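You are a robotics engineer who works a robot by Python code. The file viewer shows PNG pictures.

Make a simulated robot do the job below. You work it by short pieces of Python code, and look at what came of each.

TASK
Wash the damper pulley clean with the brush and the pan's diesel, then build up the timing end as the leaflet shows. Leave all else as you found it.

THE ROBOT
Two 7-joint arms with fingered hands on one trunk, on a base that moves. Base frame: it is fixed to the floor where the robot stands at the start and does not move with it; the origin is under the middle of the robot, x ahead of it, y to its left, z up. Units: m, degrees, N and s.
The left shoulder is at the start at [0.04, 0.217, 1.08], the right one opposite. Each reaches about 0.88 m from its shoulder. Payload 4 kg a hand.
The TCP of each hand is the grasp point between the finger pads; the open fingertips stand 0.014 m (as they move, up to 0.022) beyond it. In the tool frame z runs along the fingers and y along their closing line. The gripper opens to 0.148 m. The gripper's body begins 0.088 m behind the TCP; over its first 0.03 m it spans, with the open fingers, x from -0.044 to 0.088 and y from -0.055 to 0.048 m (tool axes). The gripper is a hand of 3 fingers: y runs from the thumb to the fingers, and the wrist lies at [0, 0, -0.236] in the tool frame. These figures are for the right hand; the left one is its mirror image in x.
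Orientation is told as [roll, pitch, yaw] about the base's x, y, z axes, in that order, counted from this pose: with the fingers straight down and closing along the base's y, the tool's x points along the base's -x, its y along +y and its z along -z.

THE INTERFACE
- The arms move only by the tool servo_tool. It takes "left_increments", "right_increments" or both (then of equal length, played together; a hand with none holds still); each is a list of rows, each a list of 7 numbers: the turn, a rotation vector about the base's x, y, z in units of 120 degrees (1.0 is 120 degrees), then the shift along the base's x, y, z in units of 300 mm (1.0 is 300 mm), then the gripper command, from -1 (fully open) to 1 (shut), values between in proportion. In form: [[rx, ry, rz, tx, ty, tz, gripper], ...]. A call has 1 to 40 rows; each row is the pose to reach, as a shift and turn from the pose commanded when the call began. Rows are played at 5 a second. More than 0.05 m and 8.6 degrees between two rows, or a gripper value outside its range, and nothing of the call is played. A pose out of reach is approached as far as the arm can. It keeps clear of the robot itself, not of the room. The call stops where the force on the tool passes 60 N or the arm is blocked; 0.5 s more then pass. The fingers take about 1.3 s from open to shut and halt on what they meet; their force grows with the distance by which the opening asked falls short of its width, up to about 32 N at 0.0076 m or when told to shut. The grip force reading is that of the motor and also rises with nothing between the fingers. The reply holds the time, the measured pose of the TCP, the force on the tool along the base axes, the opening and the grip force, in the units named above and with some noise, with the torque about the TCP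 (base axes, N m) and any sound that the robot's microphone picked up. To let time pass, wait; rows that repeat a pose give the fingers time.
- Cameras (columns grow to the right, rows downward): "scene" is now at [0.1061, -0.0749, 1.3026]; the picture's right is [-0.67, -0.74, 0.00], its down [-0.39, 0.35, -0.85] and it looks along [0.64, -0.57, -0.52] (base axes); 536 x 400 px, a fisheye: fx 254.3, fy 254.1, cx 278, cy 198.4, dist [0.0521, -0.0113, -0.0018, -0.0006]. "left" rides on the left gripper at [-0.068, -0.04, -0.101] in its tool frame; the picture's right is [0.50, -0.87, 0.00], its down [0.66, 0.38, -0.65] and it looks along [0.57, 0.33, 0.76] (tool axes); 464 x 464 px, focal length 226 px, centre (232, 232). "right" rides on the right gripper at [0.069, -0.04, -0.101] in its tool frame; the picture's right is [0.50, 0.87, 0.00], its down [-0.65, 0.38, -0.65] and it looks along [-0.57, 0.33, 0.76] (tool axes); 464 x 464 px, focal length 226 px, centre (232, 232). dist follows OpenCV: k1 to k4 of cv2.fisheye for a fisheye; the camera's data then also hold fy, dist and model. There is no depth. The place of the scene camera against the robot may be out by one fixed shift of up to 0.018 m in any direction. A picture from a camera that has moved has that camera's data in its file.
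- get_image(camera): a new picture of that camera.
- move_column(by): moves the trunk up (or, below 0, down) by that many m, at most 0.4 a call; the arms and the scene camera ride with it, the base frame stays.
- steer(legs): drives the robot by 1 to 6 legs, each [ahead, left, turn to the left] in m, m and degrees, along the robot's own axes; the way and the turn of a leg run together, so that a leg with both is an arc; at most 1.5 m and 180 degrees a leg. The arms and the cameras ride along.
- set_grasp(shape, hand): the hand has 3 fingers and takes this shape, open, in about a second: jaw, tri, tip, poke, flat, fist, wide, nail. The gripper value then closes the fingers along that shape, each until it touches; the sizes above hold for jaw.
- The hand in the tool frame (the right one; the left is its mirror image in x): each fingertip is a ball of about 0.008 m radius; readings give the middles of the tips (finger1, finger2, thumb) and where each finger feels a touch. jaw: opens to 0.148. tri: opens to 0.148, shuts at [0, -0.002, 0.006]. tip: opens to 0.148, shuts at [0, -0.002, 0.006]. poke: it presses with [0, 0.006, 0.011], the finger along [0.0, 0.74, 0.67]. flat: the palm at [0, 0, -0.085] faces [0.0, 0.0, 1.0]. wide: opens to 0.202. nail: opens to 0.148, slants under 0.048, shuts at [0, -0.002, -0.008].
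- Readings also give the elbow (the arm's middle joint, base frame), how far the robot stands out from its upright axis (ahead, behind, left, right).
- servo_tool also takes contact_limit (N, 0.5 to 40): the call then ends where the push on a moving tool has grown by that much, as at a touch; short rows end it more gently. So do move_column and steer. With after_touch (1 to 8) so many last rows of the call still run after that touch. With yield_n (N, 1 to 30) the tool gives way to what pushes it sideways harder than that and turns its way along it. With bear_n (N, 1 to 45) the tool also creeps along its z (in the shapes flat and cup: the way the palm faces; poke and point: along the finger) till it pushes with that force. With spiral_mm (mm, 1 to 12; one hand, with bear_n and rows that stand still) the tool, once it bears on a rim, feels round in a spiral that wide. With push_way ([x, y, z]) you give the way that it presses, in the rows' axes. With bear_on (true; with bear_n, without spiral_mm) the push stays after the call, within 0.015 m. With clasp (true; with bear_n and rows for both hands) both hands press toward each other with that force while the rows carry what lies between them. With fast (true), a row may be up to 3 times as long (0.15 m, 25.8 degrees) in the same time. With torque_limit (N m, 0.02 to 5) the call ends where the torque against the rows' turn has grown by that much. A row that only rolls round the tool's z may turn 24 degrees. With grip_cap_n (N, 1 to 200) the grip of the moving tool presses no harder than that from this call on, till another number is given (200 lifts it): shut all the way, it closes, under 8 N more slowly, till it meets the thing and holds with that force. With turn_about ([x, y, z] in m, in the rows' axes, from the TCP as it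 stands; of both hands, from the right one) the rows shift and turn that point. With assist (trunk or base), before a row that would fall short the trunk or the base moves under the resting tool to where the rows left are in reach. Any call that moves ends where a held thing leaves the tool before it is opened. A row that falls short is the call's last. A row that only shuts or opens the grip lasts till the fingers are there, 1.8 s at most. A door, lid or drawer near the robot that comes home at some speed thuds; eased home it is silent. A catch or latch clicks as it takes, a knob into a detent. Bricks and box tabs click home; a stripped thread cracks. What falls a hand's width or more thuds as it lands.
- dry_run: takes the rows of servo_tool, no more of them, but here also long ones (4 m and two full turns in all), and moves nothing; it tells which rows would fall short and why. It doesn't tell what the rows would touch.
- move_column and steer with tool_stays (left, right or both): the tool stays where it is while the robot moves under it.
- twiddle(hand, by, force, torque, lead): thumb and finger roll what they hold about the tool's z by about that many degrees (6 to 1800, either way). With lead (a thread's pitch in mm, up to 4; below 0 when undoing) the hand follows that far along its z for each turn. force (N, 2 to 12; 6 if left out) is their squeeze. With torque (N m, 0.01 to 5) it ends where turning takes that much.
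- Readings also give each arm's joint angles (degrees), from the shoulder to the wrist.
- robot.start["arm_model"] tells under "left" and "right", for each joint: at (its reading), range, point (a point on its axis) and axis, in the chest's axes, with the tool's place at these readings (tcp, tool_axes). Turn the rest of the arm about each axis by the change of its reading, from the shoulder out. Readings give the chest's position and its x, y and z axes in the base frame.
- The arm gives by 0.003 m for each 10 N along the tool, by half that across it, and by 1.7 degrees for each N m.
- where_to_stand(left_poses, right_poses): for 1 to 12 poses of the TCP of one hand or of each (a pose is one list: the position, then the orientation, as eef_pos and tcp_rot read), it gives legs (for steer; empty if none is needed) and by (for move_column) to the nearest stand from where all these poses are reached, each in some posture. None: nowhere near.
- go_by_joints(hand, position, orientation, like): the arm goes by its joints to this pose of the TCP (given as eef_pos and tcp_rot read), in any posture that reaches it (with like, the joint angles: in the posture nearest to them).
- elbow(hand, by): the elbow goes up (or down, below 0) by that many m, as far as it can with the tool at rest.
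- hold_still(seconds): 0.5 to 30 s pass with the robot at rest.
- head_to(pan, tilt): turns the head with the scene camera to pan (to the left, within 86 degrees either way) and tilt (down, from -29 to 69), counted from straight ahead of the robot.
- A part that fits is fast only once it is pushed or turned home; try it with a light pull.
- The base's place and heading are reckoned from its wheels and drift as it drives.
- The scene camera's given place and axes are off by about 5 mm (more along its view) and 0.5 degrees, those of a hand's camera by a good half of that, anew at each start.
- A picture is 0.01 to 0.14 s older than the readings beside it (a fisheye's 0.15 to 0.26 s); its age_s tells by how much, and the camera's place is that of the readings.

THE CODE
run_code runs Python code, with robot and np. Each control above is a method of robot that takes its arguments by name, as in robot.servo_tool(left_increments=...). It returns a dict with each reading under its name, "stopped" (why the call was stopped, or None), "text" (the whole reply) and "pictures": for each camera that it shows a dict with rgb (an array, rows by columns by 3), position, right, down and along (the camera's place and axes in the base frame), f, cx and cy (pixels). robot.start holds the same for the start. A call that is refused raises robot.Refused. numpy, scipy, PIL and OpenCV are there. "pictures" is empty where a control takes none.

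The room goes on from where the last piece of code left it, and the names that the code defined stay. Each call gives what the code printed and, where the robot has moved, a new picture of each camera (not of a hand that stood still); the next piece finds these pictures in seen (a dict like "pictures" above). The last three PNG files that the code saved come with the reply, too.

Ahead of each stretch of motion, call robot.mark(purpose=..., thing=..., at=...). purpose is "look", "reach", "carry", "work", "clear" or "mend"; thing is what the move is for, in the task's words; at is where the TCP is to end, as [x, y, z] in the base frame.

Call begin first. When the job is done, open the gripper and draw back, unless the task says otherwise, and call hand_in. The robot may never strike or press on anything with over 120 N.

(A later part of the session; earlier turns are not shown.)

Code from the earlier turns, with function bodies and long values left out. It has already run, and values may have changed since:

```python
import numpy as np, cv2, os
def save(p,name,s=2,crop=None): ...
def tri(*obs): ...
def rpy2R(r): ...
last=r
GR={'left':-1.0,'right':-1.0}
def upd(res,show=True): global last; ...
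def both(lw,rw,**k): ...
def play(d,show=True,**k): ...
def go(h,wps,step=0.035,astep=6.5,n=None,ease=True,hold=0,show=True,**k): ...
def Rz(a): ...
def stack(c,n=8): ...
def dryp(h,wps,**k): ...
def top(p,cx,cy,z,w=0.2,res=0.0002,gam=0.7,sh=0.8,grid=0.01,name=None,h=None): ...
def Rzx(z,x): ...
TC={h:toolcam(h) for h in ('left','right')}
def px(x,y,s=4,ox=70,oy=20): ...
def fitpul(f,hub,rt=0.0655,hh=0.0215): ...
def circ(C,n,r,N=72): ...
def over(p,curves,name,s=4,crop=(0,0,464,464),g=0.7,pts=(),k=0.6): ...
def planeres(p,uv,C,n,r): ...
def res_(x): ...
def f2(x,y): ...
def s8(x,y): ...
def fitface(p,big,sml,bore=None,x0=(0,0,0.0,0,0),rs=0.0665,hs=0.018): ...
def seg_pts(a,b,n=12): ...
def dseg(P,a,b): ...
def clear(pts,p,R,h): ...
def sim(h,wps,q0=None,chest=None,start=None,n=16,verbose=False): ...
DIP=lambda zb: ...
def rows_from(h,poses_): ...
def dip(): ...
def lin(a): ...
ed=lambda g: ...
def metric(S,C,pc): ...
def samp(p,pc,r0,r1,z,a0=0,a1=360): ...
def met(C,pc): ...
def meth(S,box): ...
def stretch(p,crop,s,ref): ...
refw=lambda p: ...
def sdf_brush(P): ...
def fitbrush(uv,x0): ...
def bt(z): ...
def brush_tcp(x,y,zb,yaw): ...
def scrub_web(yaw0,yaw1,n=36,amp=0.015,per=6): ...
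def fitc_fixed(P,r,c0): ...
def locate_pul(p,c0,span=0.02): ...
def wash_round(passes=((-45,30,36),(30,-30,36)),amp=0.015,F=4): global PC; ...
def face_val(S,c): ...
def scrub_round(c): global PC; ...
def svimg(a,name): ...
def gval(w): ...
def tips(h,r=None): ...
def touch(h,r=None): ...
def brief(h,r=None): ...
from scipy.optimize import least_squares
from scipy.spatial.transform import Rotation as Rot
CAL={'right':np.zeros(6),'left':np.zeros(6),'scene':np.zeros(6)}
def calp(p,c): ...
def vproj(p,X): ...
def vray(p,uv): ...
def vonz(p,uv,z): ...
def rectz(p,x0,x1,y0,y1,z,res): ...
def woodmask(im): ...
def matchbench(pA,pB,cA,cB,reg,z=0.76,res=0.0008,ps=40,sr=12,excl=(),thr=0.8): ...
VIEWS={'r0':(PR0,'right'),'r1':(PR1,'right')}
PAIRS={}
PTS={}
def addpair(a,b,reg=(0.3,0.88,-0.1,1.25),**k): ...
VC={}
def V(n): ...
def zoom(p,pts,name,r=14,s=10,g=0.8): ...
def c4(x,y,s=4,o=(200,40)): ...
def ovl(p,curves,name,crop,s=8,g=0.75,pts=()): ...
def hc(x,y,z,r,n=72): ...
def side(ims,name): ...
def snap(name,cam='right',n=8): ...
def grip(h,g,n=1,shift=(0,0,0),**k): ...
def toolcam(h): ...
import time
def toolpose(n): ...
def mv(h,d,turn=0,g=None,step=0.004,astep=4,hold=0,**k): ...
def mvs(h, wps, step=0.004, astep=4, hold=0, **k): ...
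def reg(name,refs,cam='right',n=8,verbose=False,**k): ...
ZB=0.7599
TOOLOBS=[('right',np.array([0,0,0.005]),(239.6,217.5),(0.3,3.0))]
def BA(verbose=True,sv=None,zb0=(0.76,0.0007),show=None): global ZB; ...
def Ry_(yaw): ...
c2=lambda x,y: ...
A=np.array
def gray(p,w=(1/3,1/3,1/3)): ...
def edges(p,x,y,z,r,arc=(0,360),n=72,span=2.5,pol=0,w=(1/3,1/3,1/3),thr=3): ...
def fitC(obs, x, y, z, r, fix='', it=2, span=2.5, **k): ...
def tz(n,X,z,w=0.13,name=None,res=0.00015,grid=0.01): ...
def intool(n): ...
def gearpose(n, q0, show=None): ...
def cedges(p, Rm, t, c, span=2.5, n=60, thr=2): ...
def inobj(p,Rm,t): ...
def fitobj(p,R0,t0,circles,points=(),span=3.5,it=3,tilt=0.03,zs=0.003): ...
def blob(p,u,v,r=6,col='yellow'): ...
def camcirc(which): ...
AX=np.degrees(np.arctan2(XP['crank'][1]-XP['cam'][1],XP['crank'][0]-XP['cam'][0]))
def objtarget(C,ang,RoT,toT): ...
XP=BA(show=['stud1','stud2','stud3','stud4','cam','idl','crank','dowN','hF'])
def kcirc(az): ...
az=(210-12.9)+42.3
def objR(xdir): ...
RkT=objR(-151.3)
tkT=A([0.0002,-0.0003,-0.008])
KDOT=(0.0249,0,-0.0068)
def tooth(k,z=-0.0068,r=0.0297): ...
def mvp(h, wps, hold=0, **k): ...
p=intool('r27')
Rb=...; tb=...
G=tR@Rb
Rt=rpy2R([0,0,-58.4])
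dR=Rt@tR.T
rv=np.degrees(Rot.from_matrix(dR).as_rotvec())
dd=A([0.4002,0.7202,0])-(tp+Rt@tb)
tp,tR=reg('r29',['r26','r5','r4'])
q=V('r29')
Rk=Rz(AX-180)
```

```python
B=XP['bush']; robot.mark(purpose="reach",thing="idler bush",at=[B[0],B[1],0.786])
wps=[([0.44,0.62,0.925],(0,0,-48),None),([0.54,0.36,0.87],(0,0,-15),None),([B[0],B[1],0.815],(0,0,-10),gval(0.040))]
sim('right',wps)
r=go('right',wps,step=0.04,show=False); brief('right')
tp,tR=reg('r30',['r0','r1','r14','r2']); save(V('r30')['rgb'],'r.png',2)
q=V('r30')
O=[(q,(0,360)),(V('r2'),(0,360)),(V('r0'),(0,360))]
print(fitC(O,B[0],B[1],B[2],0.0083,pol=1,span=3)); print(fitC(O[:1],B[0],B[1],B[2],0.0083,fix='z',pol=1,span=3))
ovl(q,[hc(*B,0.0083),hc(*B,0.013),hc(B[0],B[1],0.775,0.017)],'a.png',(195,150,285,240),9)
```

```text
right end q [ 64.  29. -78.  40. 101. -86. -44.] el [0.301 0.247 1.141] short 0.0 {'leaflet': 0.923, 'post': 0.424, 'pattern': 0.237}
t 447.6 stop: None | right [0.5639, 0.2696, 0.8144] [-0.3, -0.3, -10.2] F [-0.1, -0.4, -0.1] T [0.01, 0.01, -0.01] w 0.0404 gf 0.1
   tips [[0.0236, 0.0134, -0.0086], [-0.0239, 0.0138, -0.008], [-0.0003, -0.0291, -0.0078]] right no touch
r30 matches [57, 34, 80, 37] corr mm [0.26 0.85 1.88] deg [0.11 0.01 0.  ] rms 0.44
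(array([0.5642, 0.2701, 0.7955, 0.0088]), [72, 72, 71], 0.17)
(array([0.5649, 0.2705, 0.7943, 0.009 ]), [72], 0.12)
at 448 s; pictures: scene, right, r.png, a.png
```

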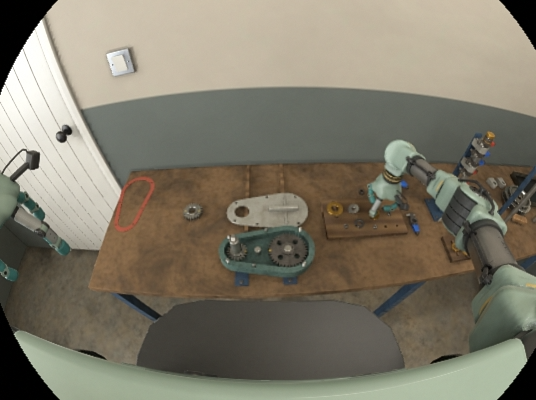

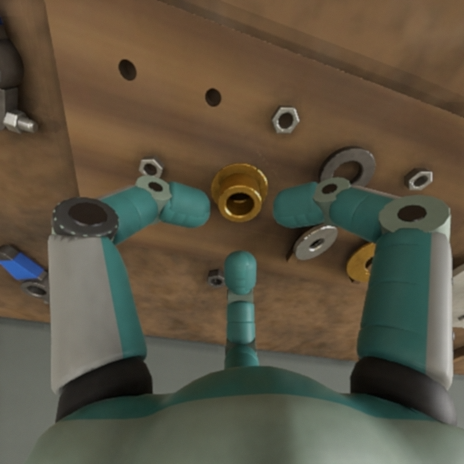

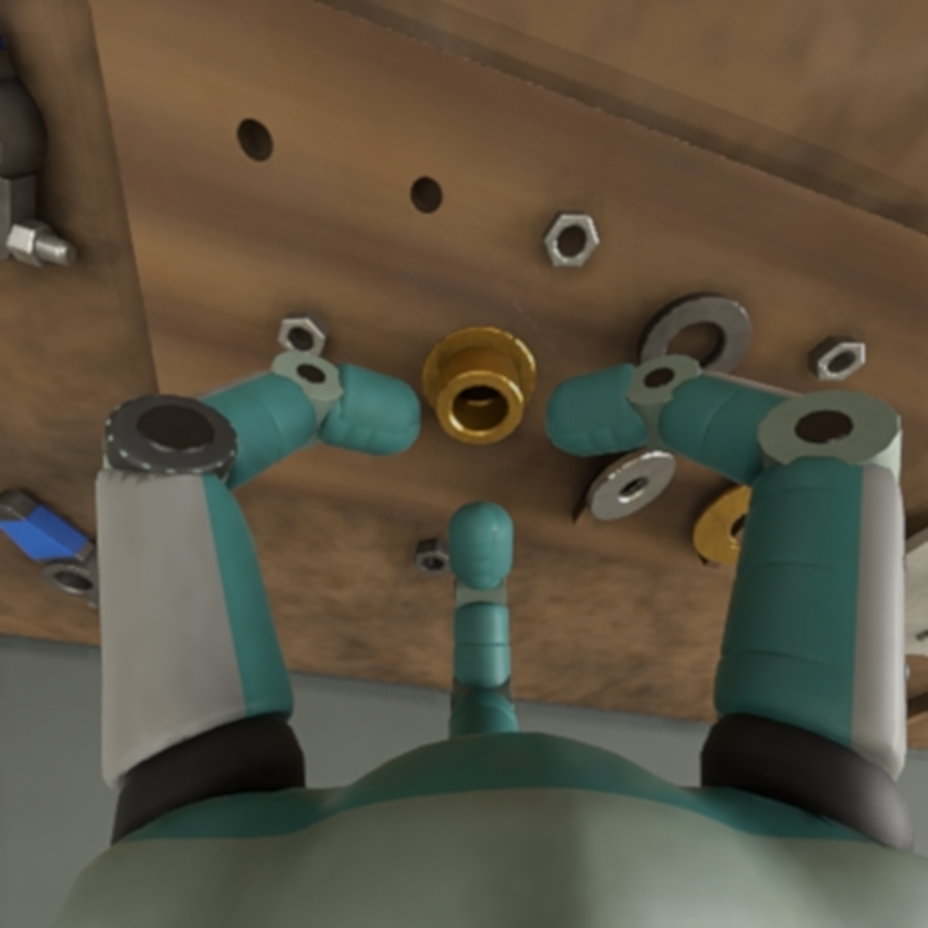

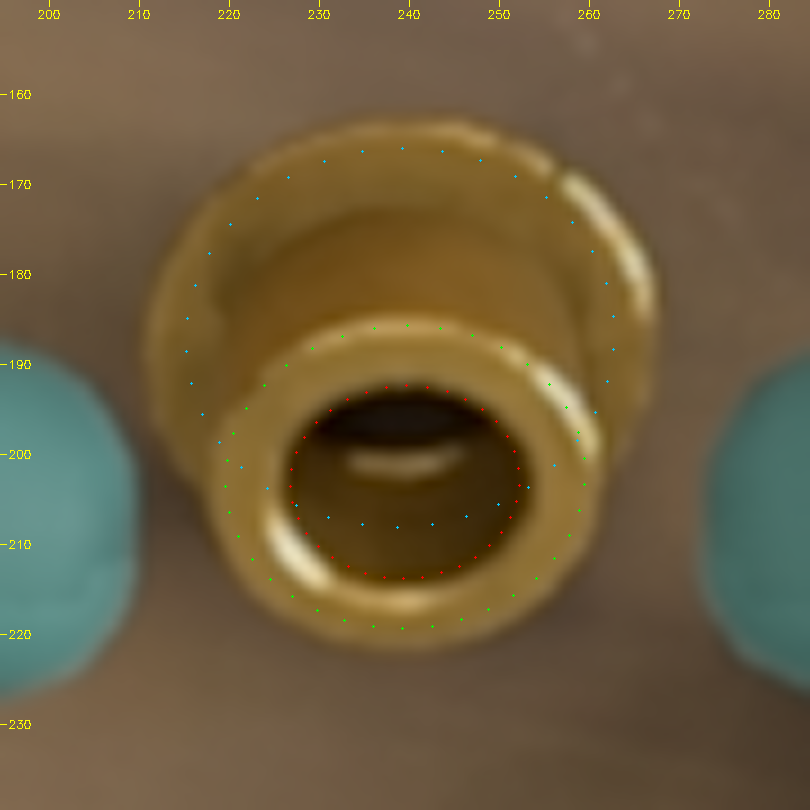

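```python
dd=A([0.5643,0.2703,0.7875])-tp; print(dd)
r=mv('right',dd,step=0.008); brief('right')
r=grip('right',1.0,grip_cap_n=20); brief('right')
robot.mark(purpose="carry",thing="idler bush",at=[0.4035,0.66,0.85])
r=mvs('right',[((0,0,0.006),0,None,0.006),((0,0,0.03),0,None,0.012)]); brief('right')
snap('r31'); p=intool('r31')
b,n_,e_=fitC([(p,(0,360))],0,0,-0.008,0.009,fix='r',pol=1,span=4,it=3); print(b,n_,e_)
ovl(p,[hc(*b),hc(b[0],b[1],b[2],0.014),hc(b[0],b[1],b[2]+0.021,0.02)],'a.png',(190,170,290,270),8)
```

```text
[-0.0006  0.0002 -0.0272]
t 448.9 stop: None | right [0.5634, 0.2714, 0.7879] [-0.2, -0.2, -10.1] F [0.6, 0.4, -0.9] T [0.0, -0.01, 0.0] w 0.0404 gf 0.1
   tips [[0.0236, 0.0134, -0.0086], [-0.0239, 0.0138, -0.008], [-0.0003, -0.0291, -0.0078]] right no touch
t 450.1 stop: None | right [0.5633, 0.271, 0.7876] [-0.3, -0.3, -10.2] F [-0.2, 0.4, -0.2] T [0.0, 0.0, 0.0] w 0.0251 gf 12.9
   tips [[0.0141, 0.0071, -0.009], [-0.0175, 0.0093, -0.0094], [0.0009, -0.0209, -0.0096]] right_touch: [[0.0102, 0.0056, -0.0096], [-0.0131, 0.0066, -0.0092], [-0.0011, -0.0166, -0.008]]
t 451.3 stop: None | right [0.5637, 0.2707, 0.8183] [-0.3, -0.3, -10.2] F [0.0, 0.5, -1.1] T [0.01, -0.01, -0.01] w 0.0241 gf 20.0
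   tips [[0.0141, 0.0071, -0.009], [-0.0175, 0.0093, -0.0094], [0.0009, -0.0209, -0.0096]] right_touch: [[0.0101, 0.0063, -0.0058], [-0.0133, 0.0058, -0.006], [-0.0017, -0.0158, -0.0066]]
[-0.0014 -0.0018 -0.0082  0.009 ] [72] 0.14
at 451 s; pictures: scene, right, a.png
```

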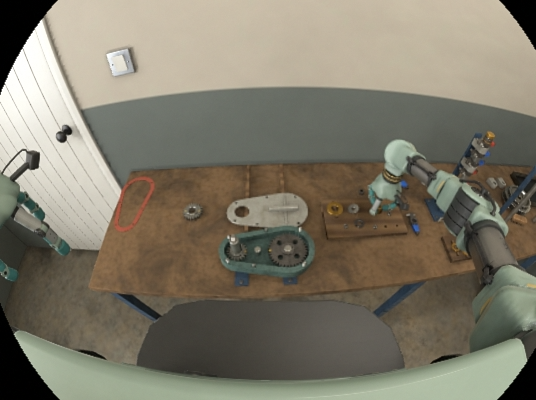

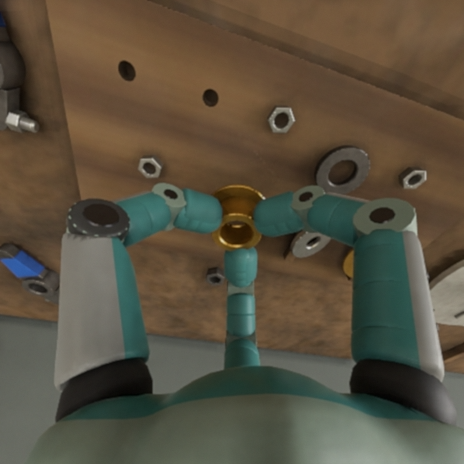

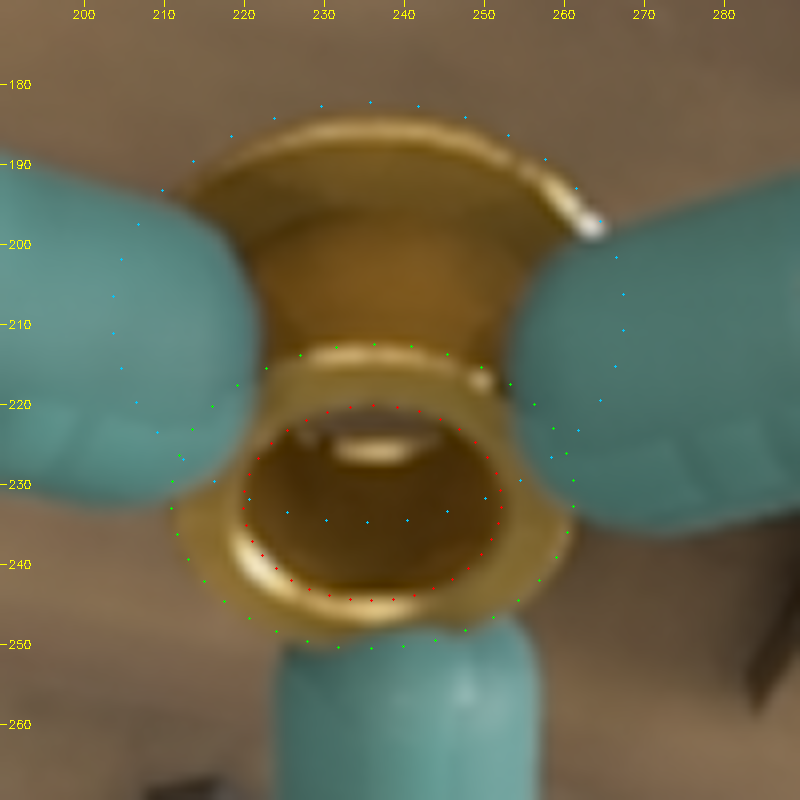

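```python
eb=A([-0.0015,-0.0016,0.012]); IDL=A([0.4036,0.6600,0.8244])
pt=IDL+[0,0,0.010]-Ry_(-10)@eb; print(pt)
wps=[([0.53,0.35,0.865],None,None),([0.42,0.60,0.875],None,None),([pt[0],pt[1]-0.003,0.862],None,None),(pt,(0,0,-10),None)]
r=go('right',wps,step=0.035,hold=1,show=False); brief('right')
if r['stopped'] is None:
    tp,tR=reg('r32',['r26','r5','r4','r12']); q=V('r32'); save(q['rgb'],'r.png',2)
    p=intool('r32'); b,n_,e_=fitC([(p,(0,360))],-0.0014,-0.0018,-0.008,0.009,fix='r',pol=1,span=3,it=3); print(b,n_,e_)
    print('bush bottom',tp+tR@A([b[0],b[1],b[2]+0.02]))
    ovl(q,[hc(*IDL,0.0075),hc(IDL[0],IDL[1],0.798,0.0087)],'a.png',(190,130,290,260),7,pts=[XP['dowN']])
```

```text
[0.4024 0.6618 0.8464]
t 454.8 stop: None | right [0.4021, 0.6619, 0.8475] [0.4, -0.1, -10.3] F [0.0, 1.1, -0.6] T [-0.03, -0.01, -0.02] w 0.0237 gf 20.2
   tips [[0.0143, 0.0087, -0.0085], [-0.0167, 0.0107, -0.0095], [0.0004, -0.0202, -0.0085]] right_touch: [[0.01, 0.006, -0.0058], [-0.014, 0.0074, -0.0061], [-0.0007, -0.0152, -0.0056]]
r32 matches [80, 17, 16, 80] corr mm [ 0.47 -0.36  0.63] deg [-0.05 -0.01  0.12] rms 0.83
[-0.0019 -0.001  -0.0079  0.009 ] [69] 0.21
bush bottom [0.4035 0.662  0.8345]
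at 455 s; pictures: scene, right, r.png, a.png
```

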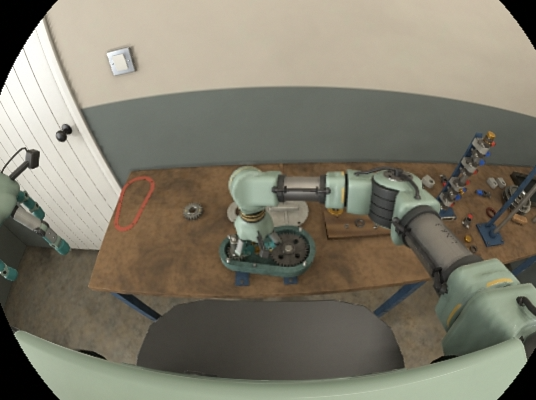

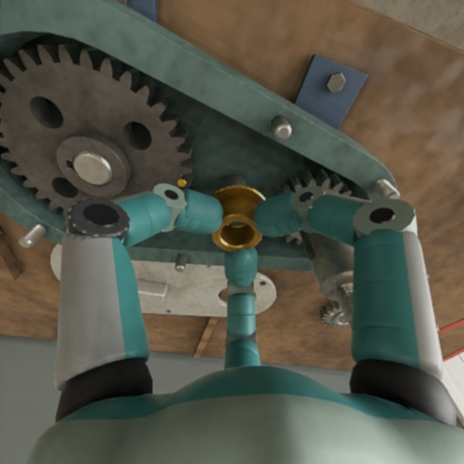

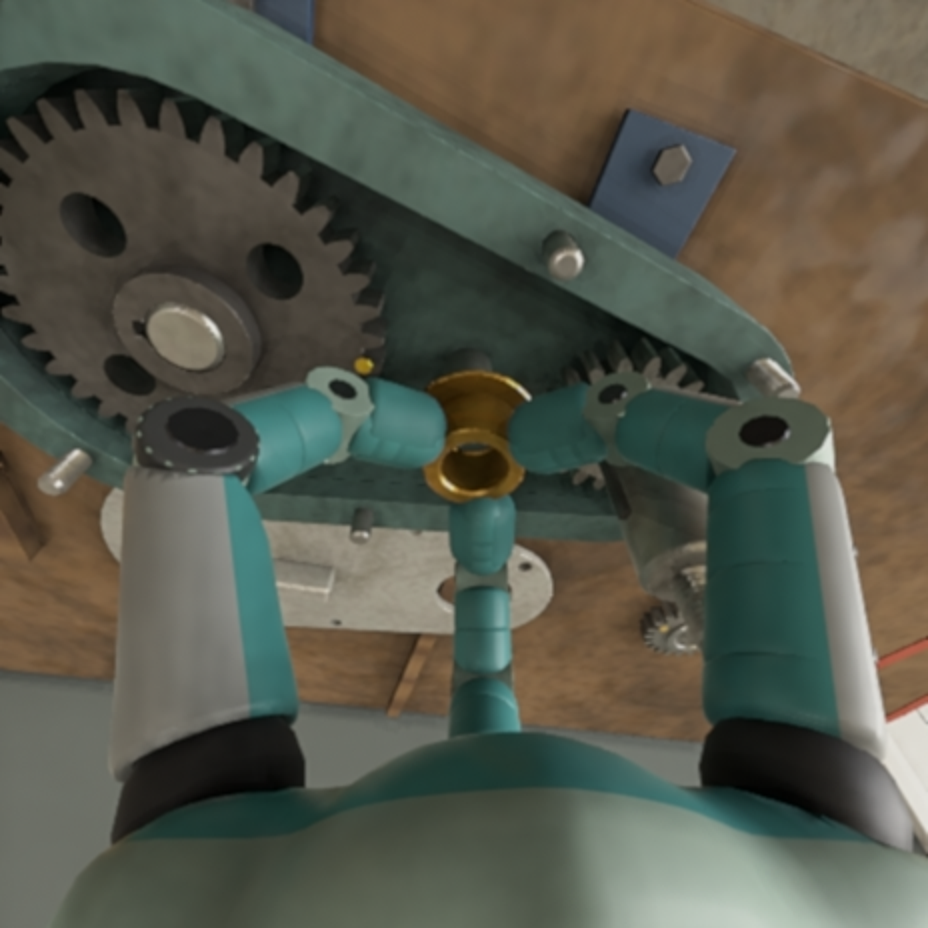

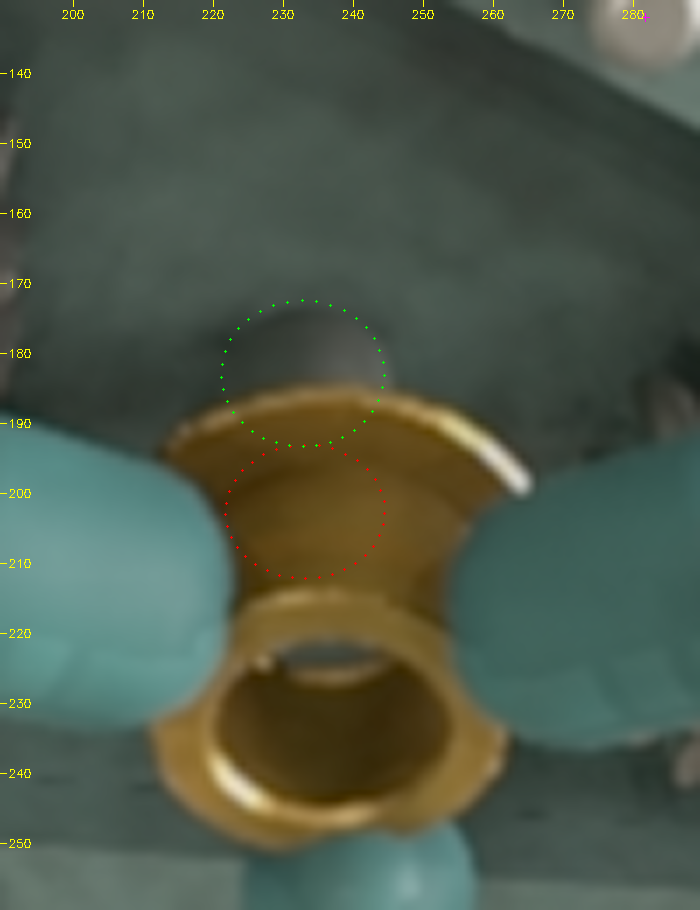

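```python
robot.mark(purpose="work",thing="idler bush",at=[0.4024,0.6600,0.81])
r=mvs('right',[((0.0001,-0.0017,-0.005),0,None,0.0025),((0.0001,-0.0017,-0.018),0,None,0.002),((0.0001,-0.0017,-0.042),0,None,0.003)],contact_limit=8); brief('right')
snap('r33'); save(V('r33')['rgb'],'r.png',2)
```

```text
t 458.8 stop: stopped in row 17 (right hand): the force on the tool changed by as much as was asked; the commanded pose now lies on the row's line, as far along as the tool got | right [0.4021, 0.6608, 0.815] [0.8, -0.7, -9.9] F [0.9, 0.5, 0.2] T [0.04, -0.13, 0.05] w 0.0232 gf 20.1
   tips [[0.0144, 0.0097, -0.0091], [-0.0167, 0.0107, -0.0095], [0.0004, -0.0202, -0.0085]] right_touch: [[0.0107, 0.0055, -0.0066], [-0.0126, 0.0074, -0.006], [-0.0001, -0.0146, -0.0061]]
   | stopped in row 17 (right hand): the force on the tool changed by as much as was asked; the commanded pose now lies on the row's line, as far along as the tool got
at 459 s; pictures: scene, right, r.png
```

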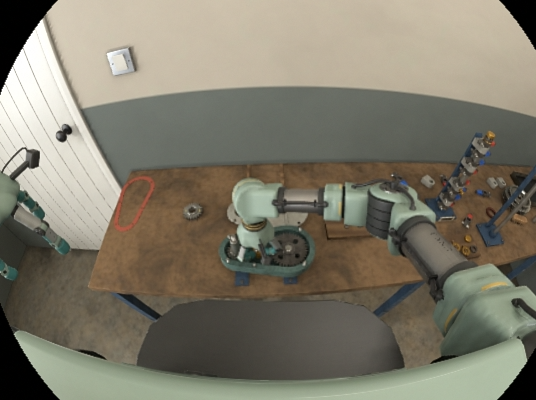

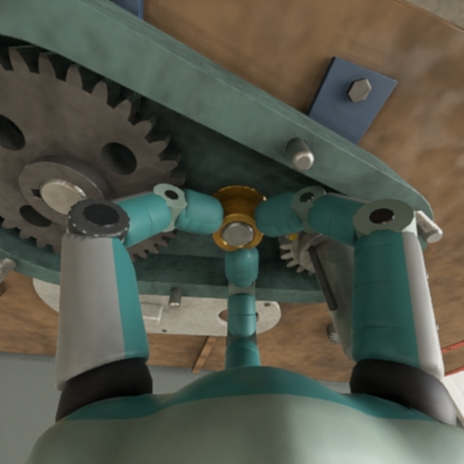

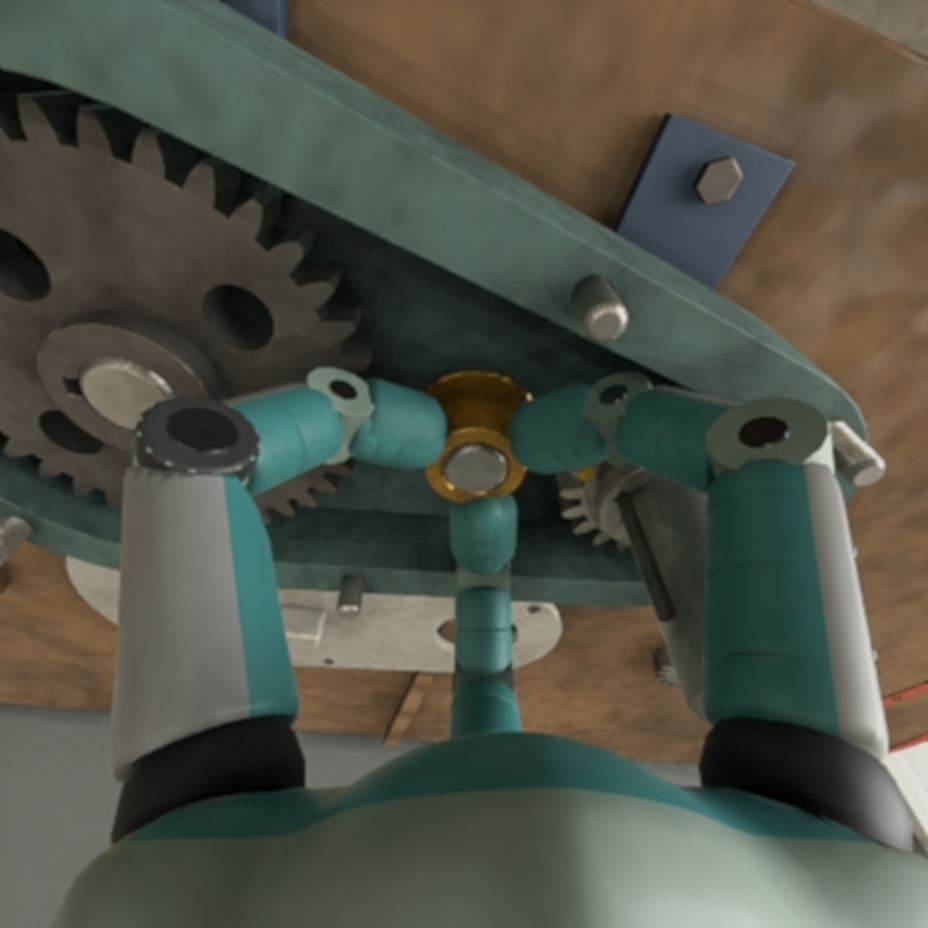

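```python
robot.mark(purpose="clear",thing="idler bush",at=[0.402,0.66,0.87])
r=mvs('right',[((0,0,0.002),0,gval(0.032),0.004),((0,0,0.004),0,gval(0.034),0.002),((0,0,0.055),0,None,0.018)],hold=1); brief('right')
tp,tR=reg('r34',['r26','r5','r32']); q=V('r34')
print(fitC([(q,(100,300))],0.4036,0.6602,0.819,0.014,fix='xyr',pol=0,span=3,it=2))
ovl(q,[hc(0.4036,0.6602,0.8244,0.0075),hc(0.4036,0.6602,0.819,0.014),hc(0.4036,0.6602,0.8012,0.02)],'a.png',(190,130,290,230),9)
# idler gear from earlier views
print(tri((V('r26'),*c2(857,380)),(V('r12'),*c2(546,635)),(V('r4'),*c2(768,512))))
print(tri((V('r26'),*blob(V('r26'),*c2(899,362),4)),(V('r5'),*blob(V('r5'),*c2(847,579),3)),(V('r4'),*blob(V('r4'),*c2(802,510),3))))
top(V('r26'),0.565,0.925,0.774,w=0.1,res=0.00015,name='b.png')
```

```text
t 460.9 stop: None | right [0.4022, 0.6606, 0.8707] [0.1, 0.0, -9.9] F [-0.4, 0.1, -1.1] T [0.01, 0.01, 0.0] w 0.0336 gf 0.1
   tips [[0.0219, 0.0133, -0.0075], [-0.0214, 0.0127, -0.0081], [-0.0012, -0.0245, -0.008]] right no touch
r34 matches [80, 40, 80] corr mm [ 0.28 -0.41  0.67] deg [-0.02 -0.1   0.06] rms 0.62
(array([0.4036, 0.6602, 0.8186, 0.014 ]), [71], 0.26)
(array([0.5725, 0.9059, 0.7761]), [0.001, 0.0006, 0.0015])
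(array([0.5724, 0.9304, 0.7743]), [0.0001, 0.0002, 0.0001])
at 461 s; pictures: scene, right, a.png, b.png
```

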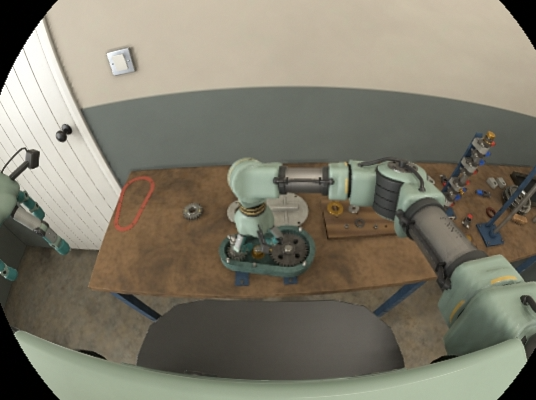

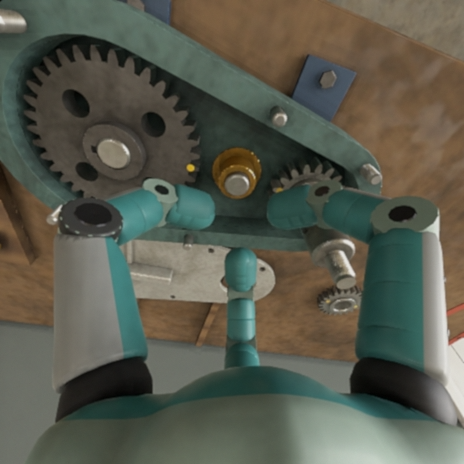

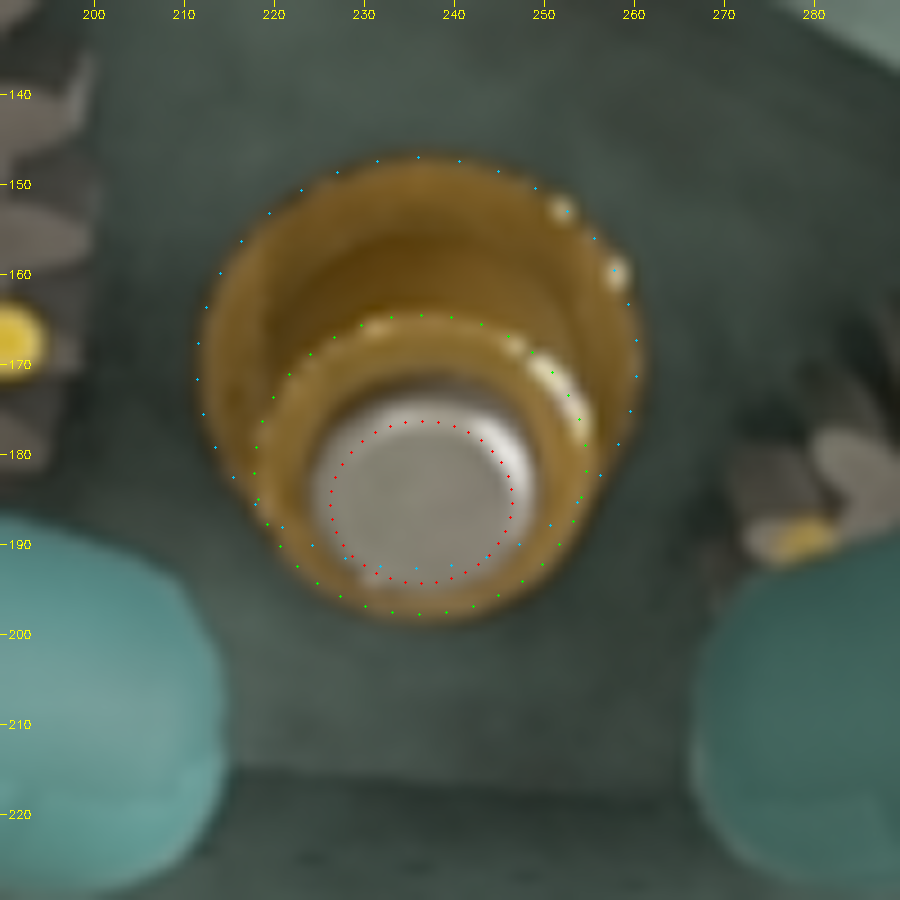

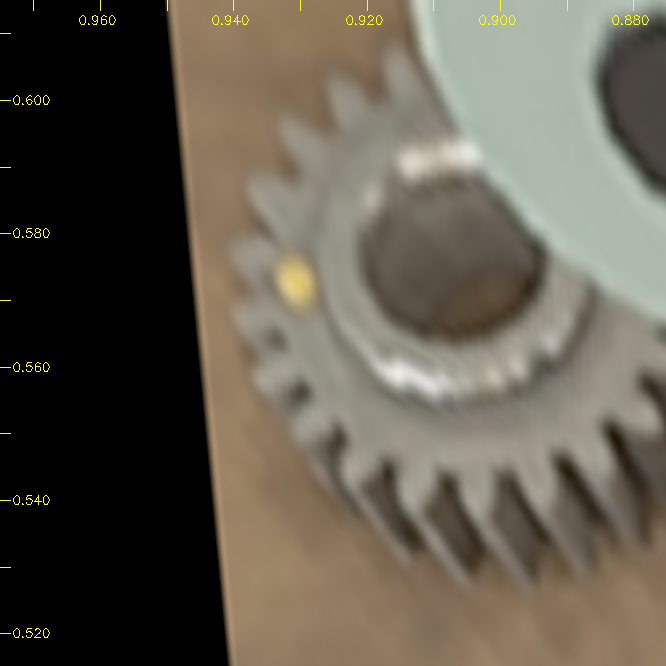

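```python
lw=[([0.36,0.96,1.06],(0,0,-3),None),([0.53,0.915,0.90],(0,0,-12),None),([0.570,0.904,0.835],(0,0,-15),None)]
q,st=sim('left',lw)
q2,st2=sim('left',[([0.570,0.904,0.773],(0,0,-15),None)],q0=q,start=st)
q3,st3=sim('left',[([0.55,0.85,0.93],None,None),([0.42,0.66,0.93],(0,0,-10),None),([0.4036,0.66,0.815],(0,0,-10),None)],q0=q2,start=st2)
print(dryp('left',lw+[([0.570,0.904,0.773],(0,0,-15),None)]))
am=robot.start['arm_model']['left']; print([j['range'] for j in am['joints']] if 'joints' in am else am)
```

```text
left end q [  78.   23. -114.   42.  -96.   74. -108.] el [0.322 0.951 1.191] short 0.0 {'leaflet': 1.545, 'post': 1.054, 'pattern': 0.833}
left end q [  68.   12. -111.   16.  -92.   73. -124.] el [0.319 0.884 1.129] short 0.0 {'leaflet': 1.546, 'post': 1.054, 'pattern': 0.833}
left end q [  79.   13. -117.   90. -122.   72.  -39.] el [0.338 0.893 1.191] short 0.0 {'leaflet': 1.303, 'post': 0.809, 'pattern': 0.605}
every row is in reach
every row is in reach
left fingertips at the last pose, as now bent (base frame): [[0.635, 0.921, 0.767], [0.521, 0.952, 0.767], [0.552, 0.837, 0.767]]
{'at': [103.51, 6.78, -92.55, 93.15, -110.95, 107.1, -38.21], 'range': [[-66.0, 170.0], [-23.0, 147.0], [-147.0, 147.0], [2.0, 144.0], [-164.0, 164.0], [-164.0, 164.0], [-172.0, 172.0]], 'point': [[0.0355, 0.1485, 0.0007], [0.0355, 0.2186, 0.0006], [0.1412, 0.2316, 0.0264], [0.3916, 0.232, 0.0862], [0.4271, 0.1453, 0.091], [0.4407, -0.043, 0.086], [0.4411, -0.0432, 0.031]], 'axis': [[0.0, -1.0, 0.0019], [-0.2376, 0.0018, 0.9714], [-0.9646, -0.1184, -0.2357], [0.2322, 0.0424, -0.9717], [-0.0718, 0.9971, 0.0263], [0.6767, 0.5371, 0.5037], [-0.0074, 0.0028, 1.0]], 'slides': [False, False, False, False, False, False, False], 'tcp': [0.4424, -0.0437, -0.1497], 'tool_axes': [[-1.0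, -0.0001, -0.0074], [0.0, 1.0, -0.0028], [0.0074, -0.0028, -1.0]]}
at 461 s; pictures: scene
```

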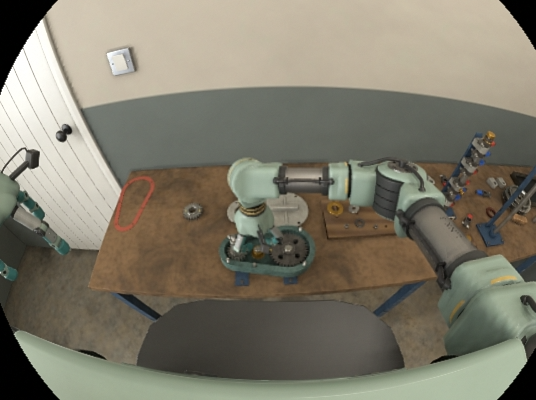

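```python
robot.mark(purpose="reach",thing="idler gear",at=[0.570,0.904,0.775])
r=robot.set_grasp(shape='nail',hand='left'); GR['left']=-1; upd(r,False)
lw=[([0.33,0.96,1.06],(0,0,-3),gval(0.10)),([0.47,0.915,0.91],(0,0,-10),gval(0.06)),([0.500,0.904,0.86],(0,0,-12),gval(0.048))]
rw=[([0.42,0.58,0.89],None,None),([0.46,0.39,0.875],None,None),([0.47,0.35,0.86],(0,0,-10),gval(0.046))]
d=both(lw,rw,step=0.035); r=play(d,show=False); print(r['stopped'])
snap('l0','left')
r=robot.steer(legs=[[0.07,0,0]]); upd(r)
snap('l1','left'); snap('r35')
save(V('l1')['rgb'],'l.png',2); save(V('r35')['rgb'],'r.png',2)
```

```text
None
Traceback (most recent call last):
  File "code173", line 7, in <module>
    r=robot.steer(legs=[[0.07,0,0]]); upd(r)
                                      ~~~^^^
  File "code7", line 8, in upd
    if show: brief(res)
             ~~~~~^^^^^
  File "code111", line 12, in brief
    print('t',r['t'] if 't' in r else '', 'stop:',r['stopped'],'|',h,r[h+'_eef_pos'],r[h+'_tcp_rot'],'F',r[h+'_ft_force'],'T',r[h+'_ft_torque'],'w',r[h+'_gripper_width'],'gf',r[h+'_gripper_force'])
                                                                       ~^~~~~~~~~~~
TypeError: unsupported operand type(s) for +: 'dict' and 'str'
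at 469 s; pictures: scene, right, left
```

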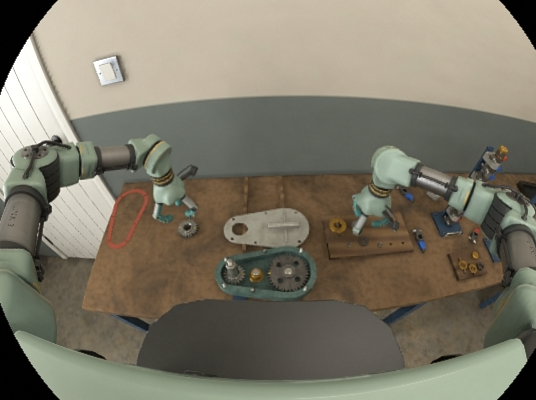

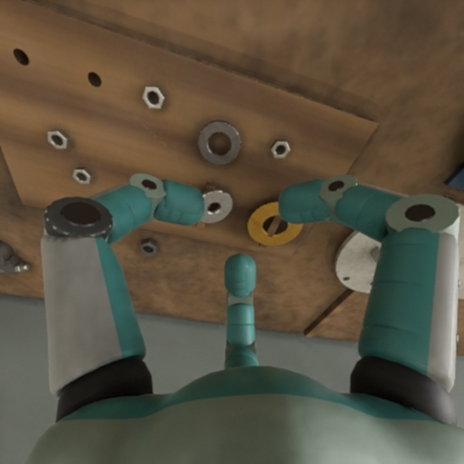

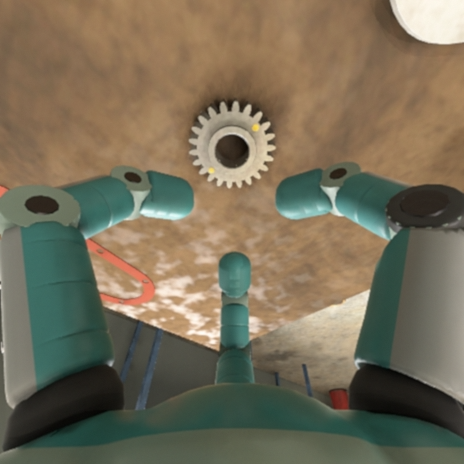

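```python
def upd(res,show=False):
    global last
    last=res; return res
last=r; brief('left'); brief('right'); print([l for l in r['text'].split('\n') if l.startswith(('robot x','chest pos'))])
snap('l1','left'); snap('r35'); snap('s1','scene',12)
ODO=np.zeros(3)   # map = odom rotated by ODO[2] about (0.4,0.65) and shifted by ODO[:2]
def tomap(p,o):
    q=dict(p); Rm=Rz(o[2]); c=A([0.4,0.65,0])
    q['position']=Rm@(A(p['position'])-c)+c+[o[0],o[1],0]
    for k in('right','down','along'): q[k]=Rm@A(p[k])
    return q
def fitodo(pairs):
    def f(o):
        R_=[]
        for (a,b) in pairs:
            m=PAIRS[(a,b)]; C=calp(tomap(VIEWS[a][0],o),CAL[VIEWS[a][1]])
            R_.append((vonz(C,m[:,0:2],ZB)-vonz(V(b),m[:,2:4],ZB))[:,:2].ravel()*1000)
        return np.concatenate(R_)
    s=least_squares(f,np.zeros(3),loss='soft_l1',f_scale=0.5,x_scale=[.001,.001,.1]); return s.x,np.median(np.abs(s.fun))
print([addpair('r35',b) for b in('r0','r14','r30','r4')],[addpair('s1',b,res=0.0015,ps=28,sr=10,thr=0.7) for b in('s0',)])
print(fitodo([k for k in PAIRS if k[0]=='r35']),fitodo([k for k in PAIRS if k[0]=='s1']))
print([addpair('l0',b,sr=16) for b in('r26','r4','r5','r29')],[addpair('l1',b,sr=16) for b in('r26','r4','r5','r29','l0')])
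save(V('l0')['rgb'],'l.png',2)
```

```text
t 468.6 stop: None | left [0.5696, 0.9049, 0.8604] [0.3, -0.3, -12.1] F [-1.0, 0.0, -0.1] T [-0.05, 0.01, -0.01] w 0.0481 gf 0.0
   tips [[-0.0273, 0.0154, -0.0072], [0.0279, 0.0159, -0.0083], [0.0004, -0.0318, -0.0076]] left no touch
t 468.6 stop: None | right [0.5384, 0.3506, 0.8605] [0.2, -0.1, -10.0] F [0.6, 0.2, 0.4] T [0.02, -0.01, 0.02] w 0.047 gf 0.1
   tips [[0.0274, 0.0149, -0.0088], [-0.027, 0.0157, -0.0077], [0.0002, -0.0303, -0.0085]] right no touch
['robot x, y, heading: [0.019, 0.608, 0.9]', 'chest position: [0.0251, 0.6078, 1.2755]']
[16, 80, 59, 58] [80]
(array([ 0.0005,  0.0008, -0.0733]), np.float64(0.2522125785149876)) (array([0.0006, 0.0005, 0.0645]), np.float64(0.4292293516702239))
[51, 39, 18, 44] [15, 35, 8, 6, 78]
at 469 s; pictures: l.png
```

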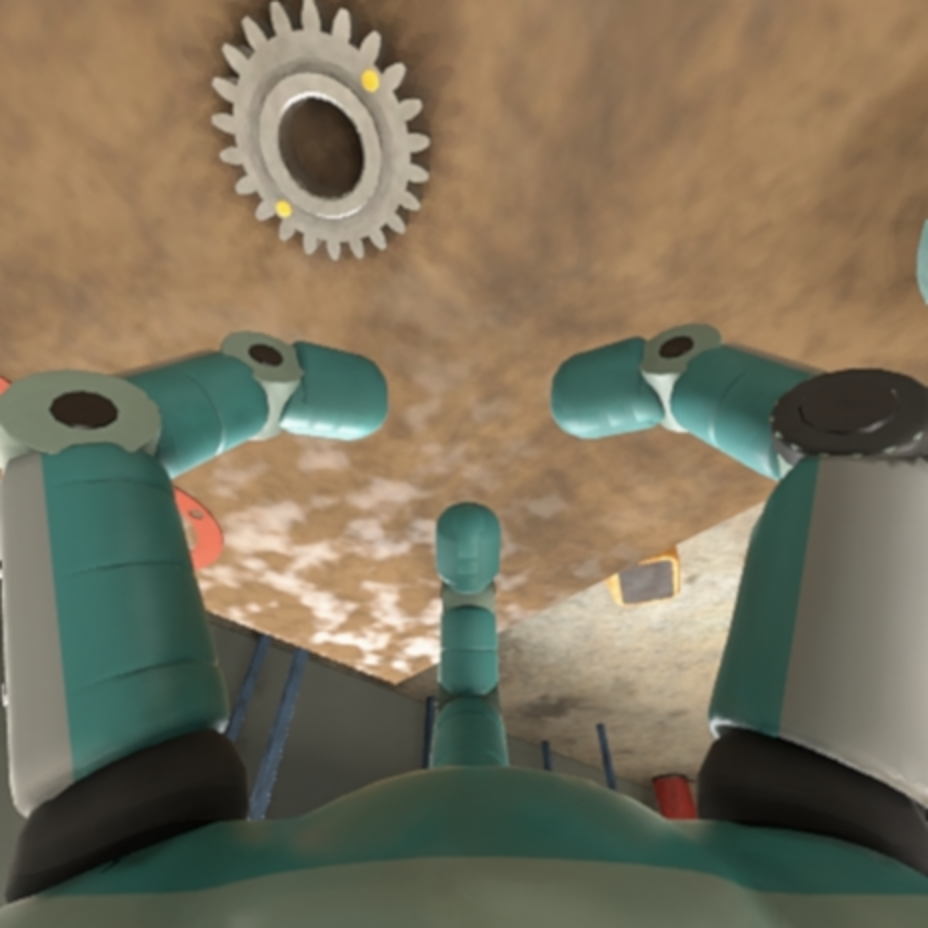

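```python
ODO=A([0.0005,0.0006,0.0])
for n in ('l1','r35','s1'): VIEWS[n]=(tomap(VIEWS[n][0],ODO),VIEWS[n][1])
def snap(name,cam='right',n=8):
    p=tomap(stack(cam,n),ODO); VIEWS[name]=(p,cam); return p
def tipedge(p,u):
    im=np.asarray(p['rgb'],np.float32); s=(im[...,1]-im[...,0])[:, int(u)-2:int(u)+3].mean(1)
    v=np.arange(235,275); s=s[v]; h=(s[:6].mean()+s[-12:].mean())/2; k=np.argmax(s>h); ve=v[k-1]+(h-s[k-1])/(s[k]-s[k-1])
    row=(im[...,1]-im[...,0])[int(ve+16)]; uu=np.arange(int(u)-24,int(u)+25); w=row[uu]; m=w>(w.min()+w.max())/2
    return ve,uu[m].mean(),m.sum()
tcr=toolcam('right')
for n,t in(('r15',(-0.027,0.0155,-0.0082)),('r24',(-0.0269,0.0149,-0.0088)),('r35',(-0.027,0.0157,-0.0081))): print(n,tipedge(VIEWS[n][0],239),vproj(tcr,A(t)))
for n in('l0','l1'): print(n,tipedge(VIEWS[n][0],234),vproj(TC['left'],A([0.0277,0.0159,-0.0082])))
PTS['dotA']={'l0':blob(V('l0'),*c2(284,209),6),'l1':blob(V('l1'),211.5,170.5,5),'r26':blob(V('r26'),*c2(899,362),4),'r5':blob(V('r5'),*c2(847,579),3),'r4':blob(V('r4'),*c2(802,510),3)}
PTS['dotB']={'l0':blob(V('l0'),*c2(371,80),8),'l1':blob(V('l1'),256,127.5,6)}
print(PTS['dotA'],PTS['dotB'])
```

```text
r15 (np.float64(255.08963185548782), np.float64(240.0), np.int64(31)) [[239.1172 268.9405]]
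r24 (np.float64(255.34562718868256), np.float64(239.5), np.int64(32)) [[238.4206 269.2772]]
r35 (np.float64(253.78499680757523), np.float64(240.0), np.int64(31)) [[239.3784 268.9198]]
l0 (np.float64(251.7562747001648), np.float64(233.5), np.int64(32)) [[231.114  268.8568]]
l1 (np.float64(252.26808178424835), np.float64(234.5), np.int64(32)) [[231.114  268.8568]]
{'l0': array([141.4162, 103.7324]), 'l1': array([211.0729, 169.802 ]), 'r26': array([448.7105, 180.966 ]), 'r5': array([422.612 , 289.1426]), 'r4': array([399.7514, 254.6117])} {'l0': array([184.6   ,  39.7481]), 'l1': array([255.1103, 127.2131])}
at 469 s; pictures: none, as the robot has not moved
```

```python
TOOLOBS.append(('left',A([0.0277,0.0159,-0.0082]),(233.4,252.0+14.2),(0.5,0.8)))
for k in [k for k in PAIRS if k[0] in('r11','r13','r15','r27','r29','r32','r34','r10','r3') or k[1] in ('r3','r32')]: del PAIRS[k]
t0=time.time(); XP=BA(show=['dotA','dotB','idl','cam','crank','dowN','hF']); print(time.time()-t0)
for n_ in ('l0','l1','r35','s1','r26'): print(n_,np.round(VC[n_][:3]*1000,2),np.round(np.degrees(VC[n_][3:]),2))
c=(XP['dotA']+XP['dotB'])/2; print(c,np.degrees(np.arctan2(*(XP['dotA']-XP['dotB'])[[1,0]])),np.linalg.norm(XP['dotA']-XP['dotB'])/2)
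O=[(V('l0'),(0,360)),(V('l1'),(0,360))]
ib,n_,e_=fitC(O,c[0],c[1],0.778,0.0145,pol=1,span=4,it=3); print(ib,n_,e_)
top(V('l1'),c[0],c[1],0.774,w=0.09,res=0.0001,name='a.png',gam=1.3)
```

```text
left t mm [-1.04  1.8   4.57] ± [0.36 0.48 0.72] r deg [-0.11 -0.09  0.15] ± [0.11 0.1  0.09]
right t mm [-4.16 -0.35 -3.63] ± [0.18 0.46 0.49] r deg [ 0.11 -0.13  0.29] ± [0.04 0.04 0.05]
scene t mm [11.36  8.76 -3.2 ] ± [1.17 1.22 0.89] r deg [0.09 0.38 0.17] ± [0.11 0.11 0.09]
zb 0.7603 rms 0.74 n 9925
   cam [0.4086 0.5726 0.8251] ± [0.3 0.3 0.9]
   hF [0.4651 0.6378 0.8261] ± [0.4 0.3 0.7]
   dowN [0.3499 0.6652 0.8387] ± [0.4 0.4 0.7]
   idl [0.4037 0.6598 0.8249] ± [0.4 0.4 0.8]
   crank [0.4001 0.7201 0.9004] ± [0.3 0.5 0.6]
   dotA [0.573  0.93   0.7745] ± [0.5 0.5 0.7]
   dotB [0.5751 0.8787 0.7766] ± [0.4 0.4 1.2]
12.395457983016968
l0 [0.4  0.24 1.18] [-0.05 -0.01  0.08]
l1 [-0.19 -0.43 -0.34] [-0.02 -0.05  0.03]
r35 [-0.17 -0.69 -0.35] [-0.07 -0.01  0.  ]
s1 [-0.04 -0.01  0.5 ] [ 0.   -0.01 -0.03]
r26 [ 0.39 -0.98 -0.51] [0.09 0.05 0.12]
[0.574  0.9043 0.7756] 92.31647409836087 0.025717019002787462
[0.5737 0.9046 0.7783 0.014 ] [72, 72] 0.09
at 469 s; pictures: a.png
```

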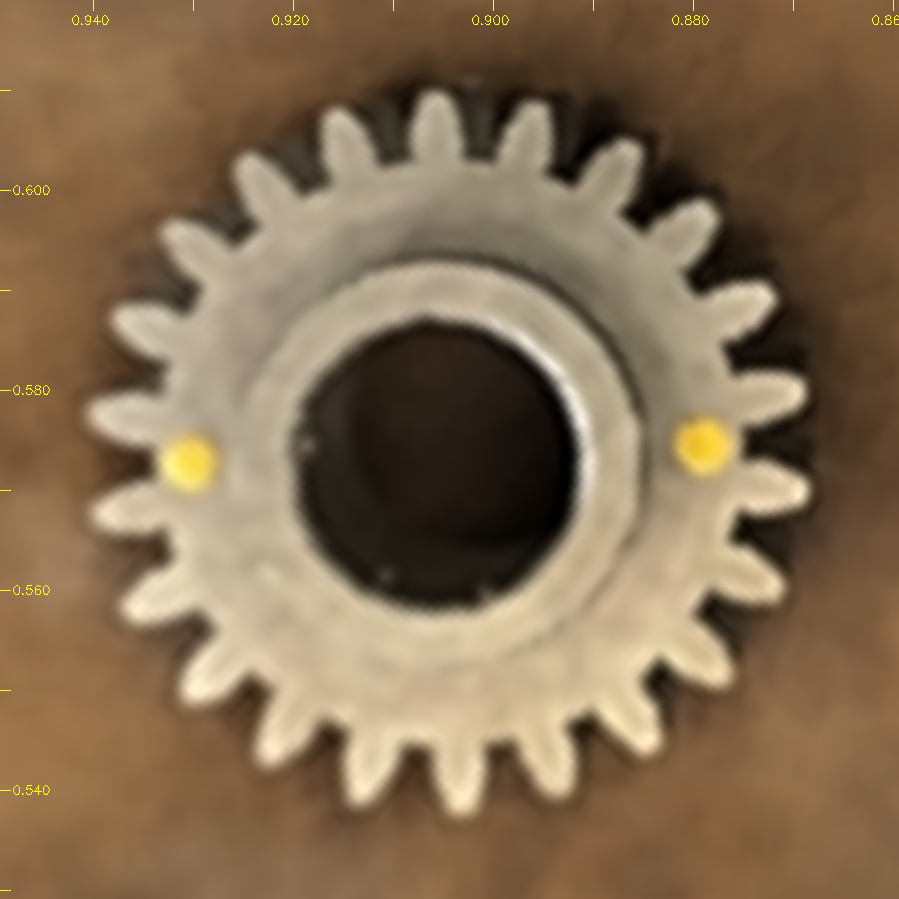

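```python
tp,tR=toolpose('l1'); IG=A([0.5738,0.9045,0.774]); dd=IG-tp; print(dd)
robot.mark(purpose="reach",thing="idler gear",at=[0.574,0.904,0.774])
r=mvs('left',[((dd[0],dd[1],dd[2]+0.012),2,gval(0.046),0.018)],hold=1); brief('left')
tp,tR=reg('l2',['l1','l0'],cam='left'); q=V('l2')
b,n_,e_=fitC([(q,(0,360))],IG[0],IG[1],0.7783,0.014,fix='z',pol=1,span=4,it=3); print(b,n_,e_, b[:3]-tp)
ovl(q,[hc(*b),hc(b[0],b[1],b[2],0.0195),hc(b[0],b[1],0.7743,0.0195)],'a.png',(170,150,300,280),7,g=1.2)
```

```text
[ 0.0032 -0.001  -0.0889]
t 470.1 stop: None | left [0.575, 0.9036, 0.7837] [0.1, -0.2, -10.2] F [-0.6, 0.3, -0.2] T [-0.02, 0.0, 0.05] w 0.048 gf 0.0
   tips [[-0.0273, 0.0154, -0.0072], [0.0267, 0.0165, -0.0081], [0.0, -0.0307, -0.008]] left no touch
l2 matches [61, 37] corr mm [-1.32 -0.2  -0.9 ] deg [-0.14  0.02  0.08] rms 1.44
[0.5744 0.9045 0.7783 0.0141] [72] 0.15 [-0.0012  0.0002 -0.0068]
at 470 s; pictures: scene, left, a.png
```

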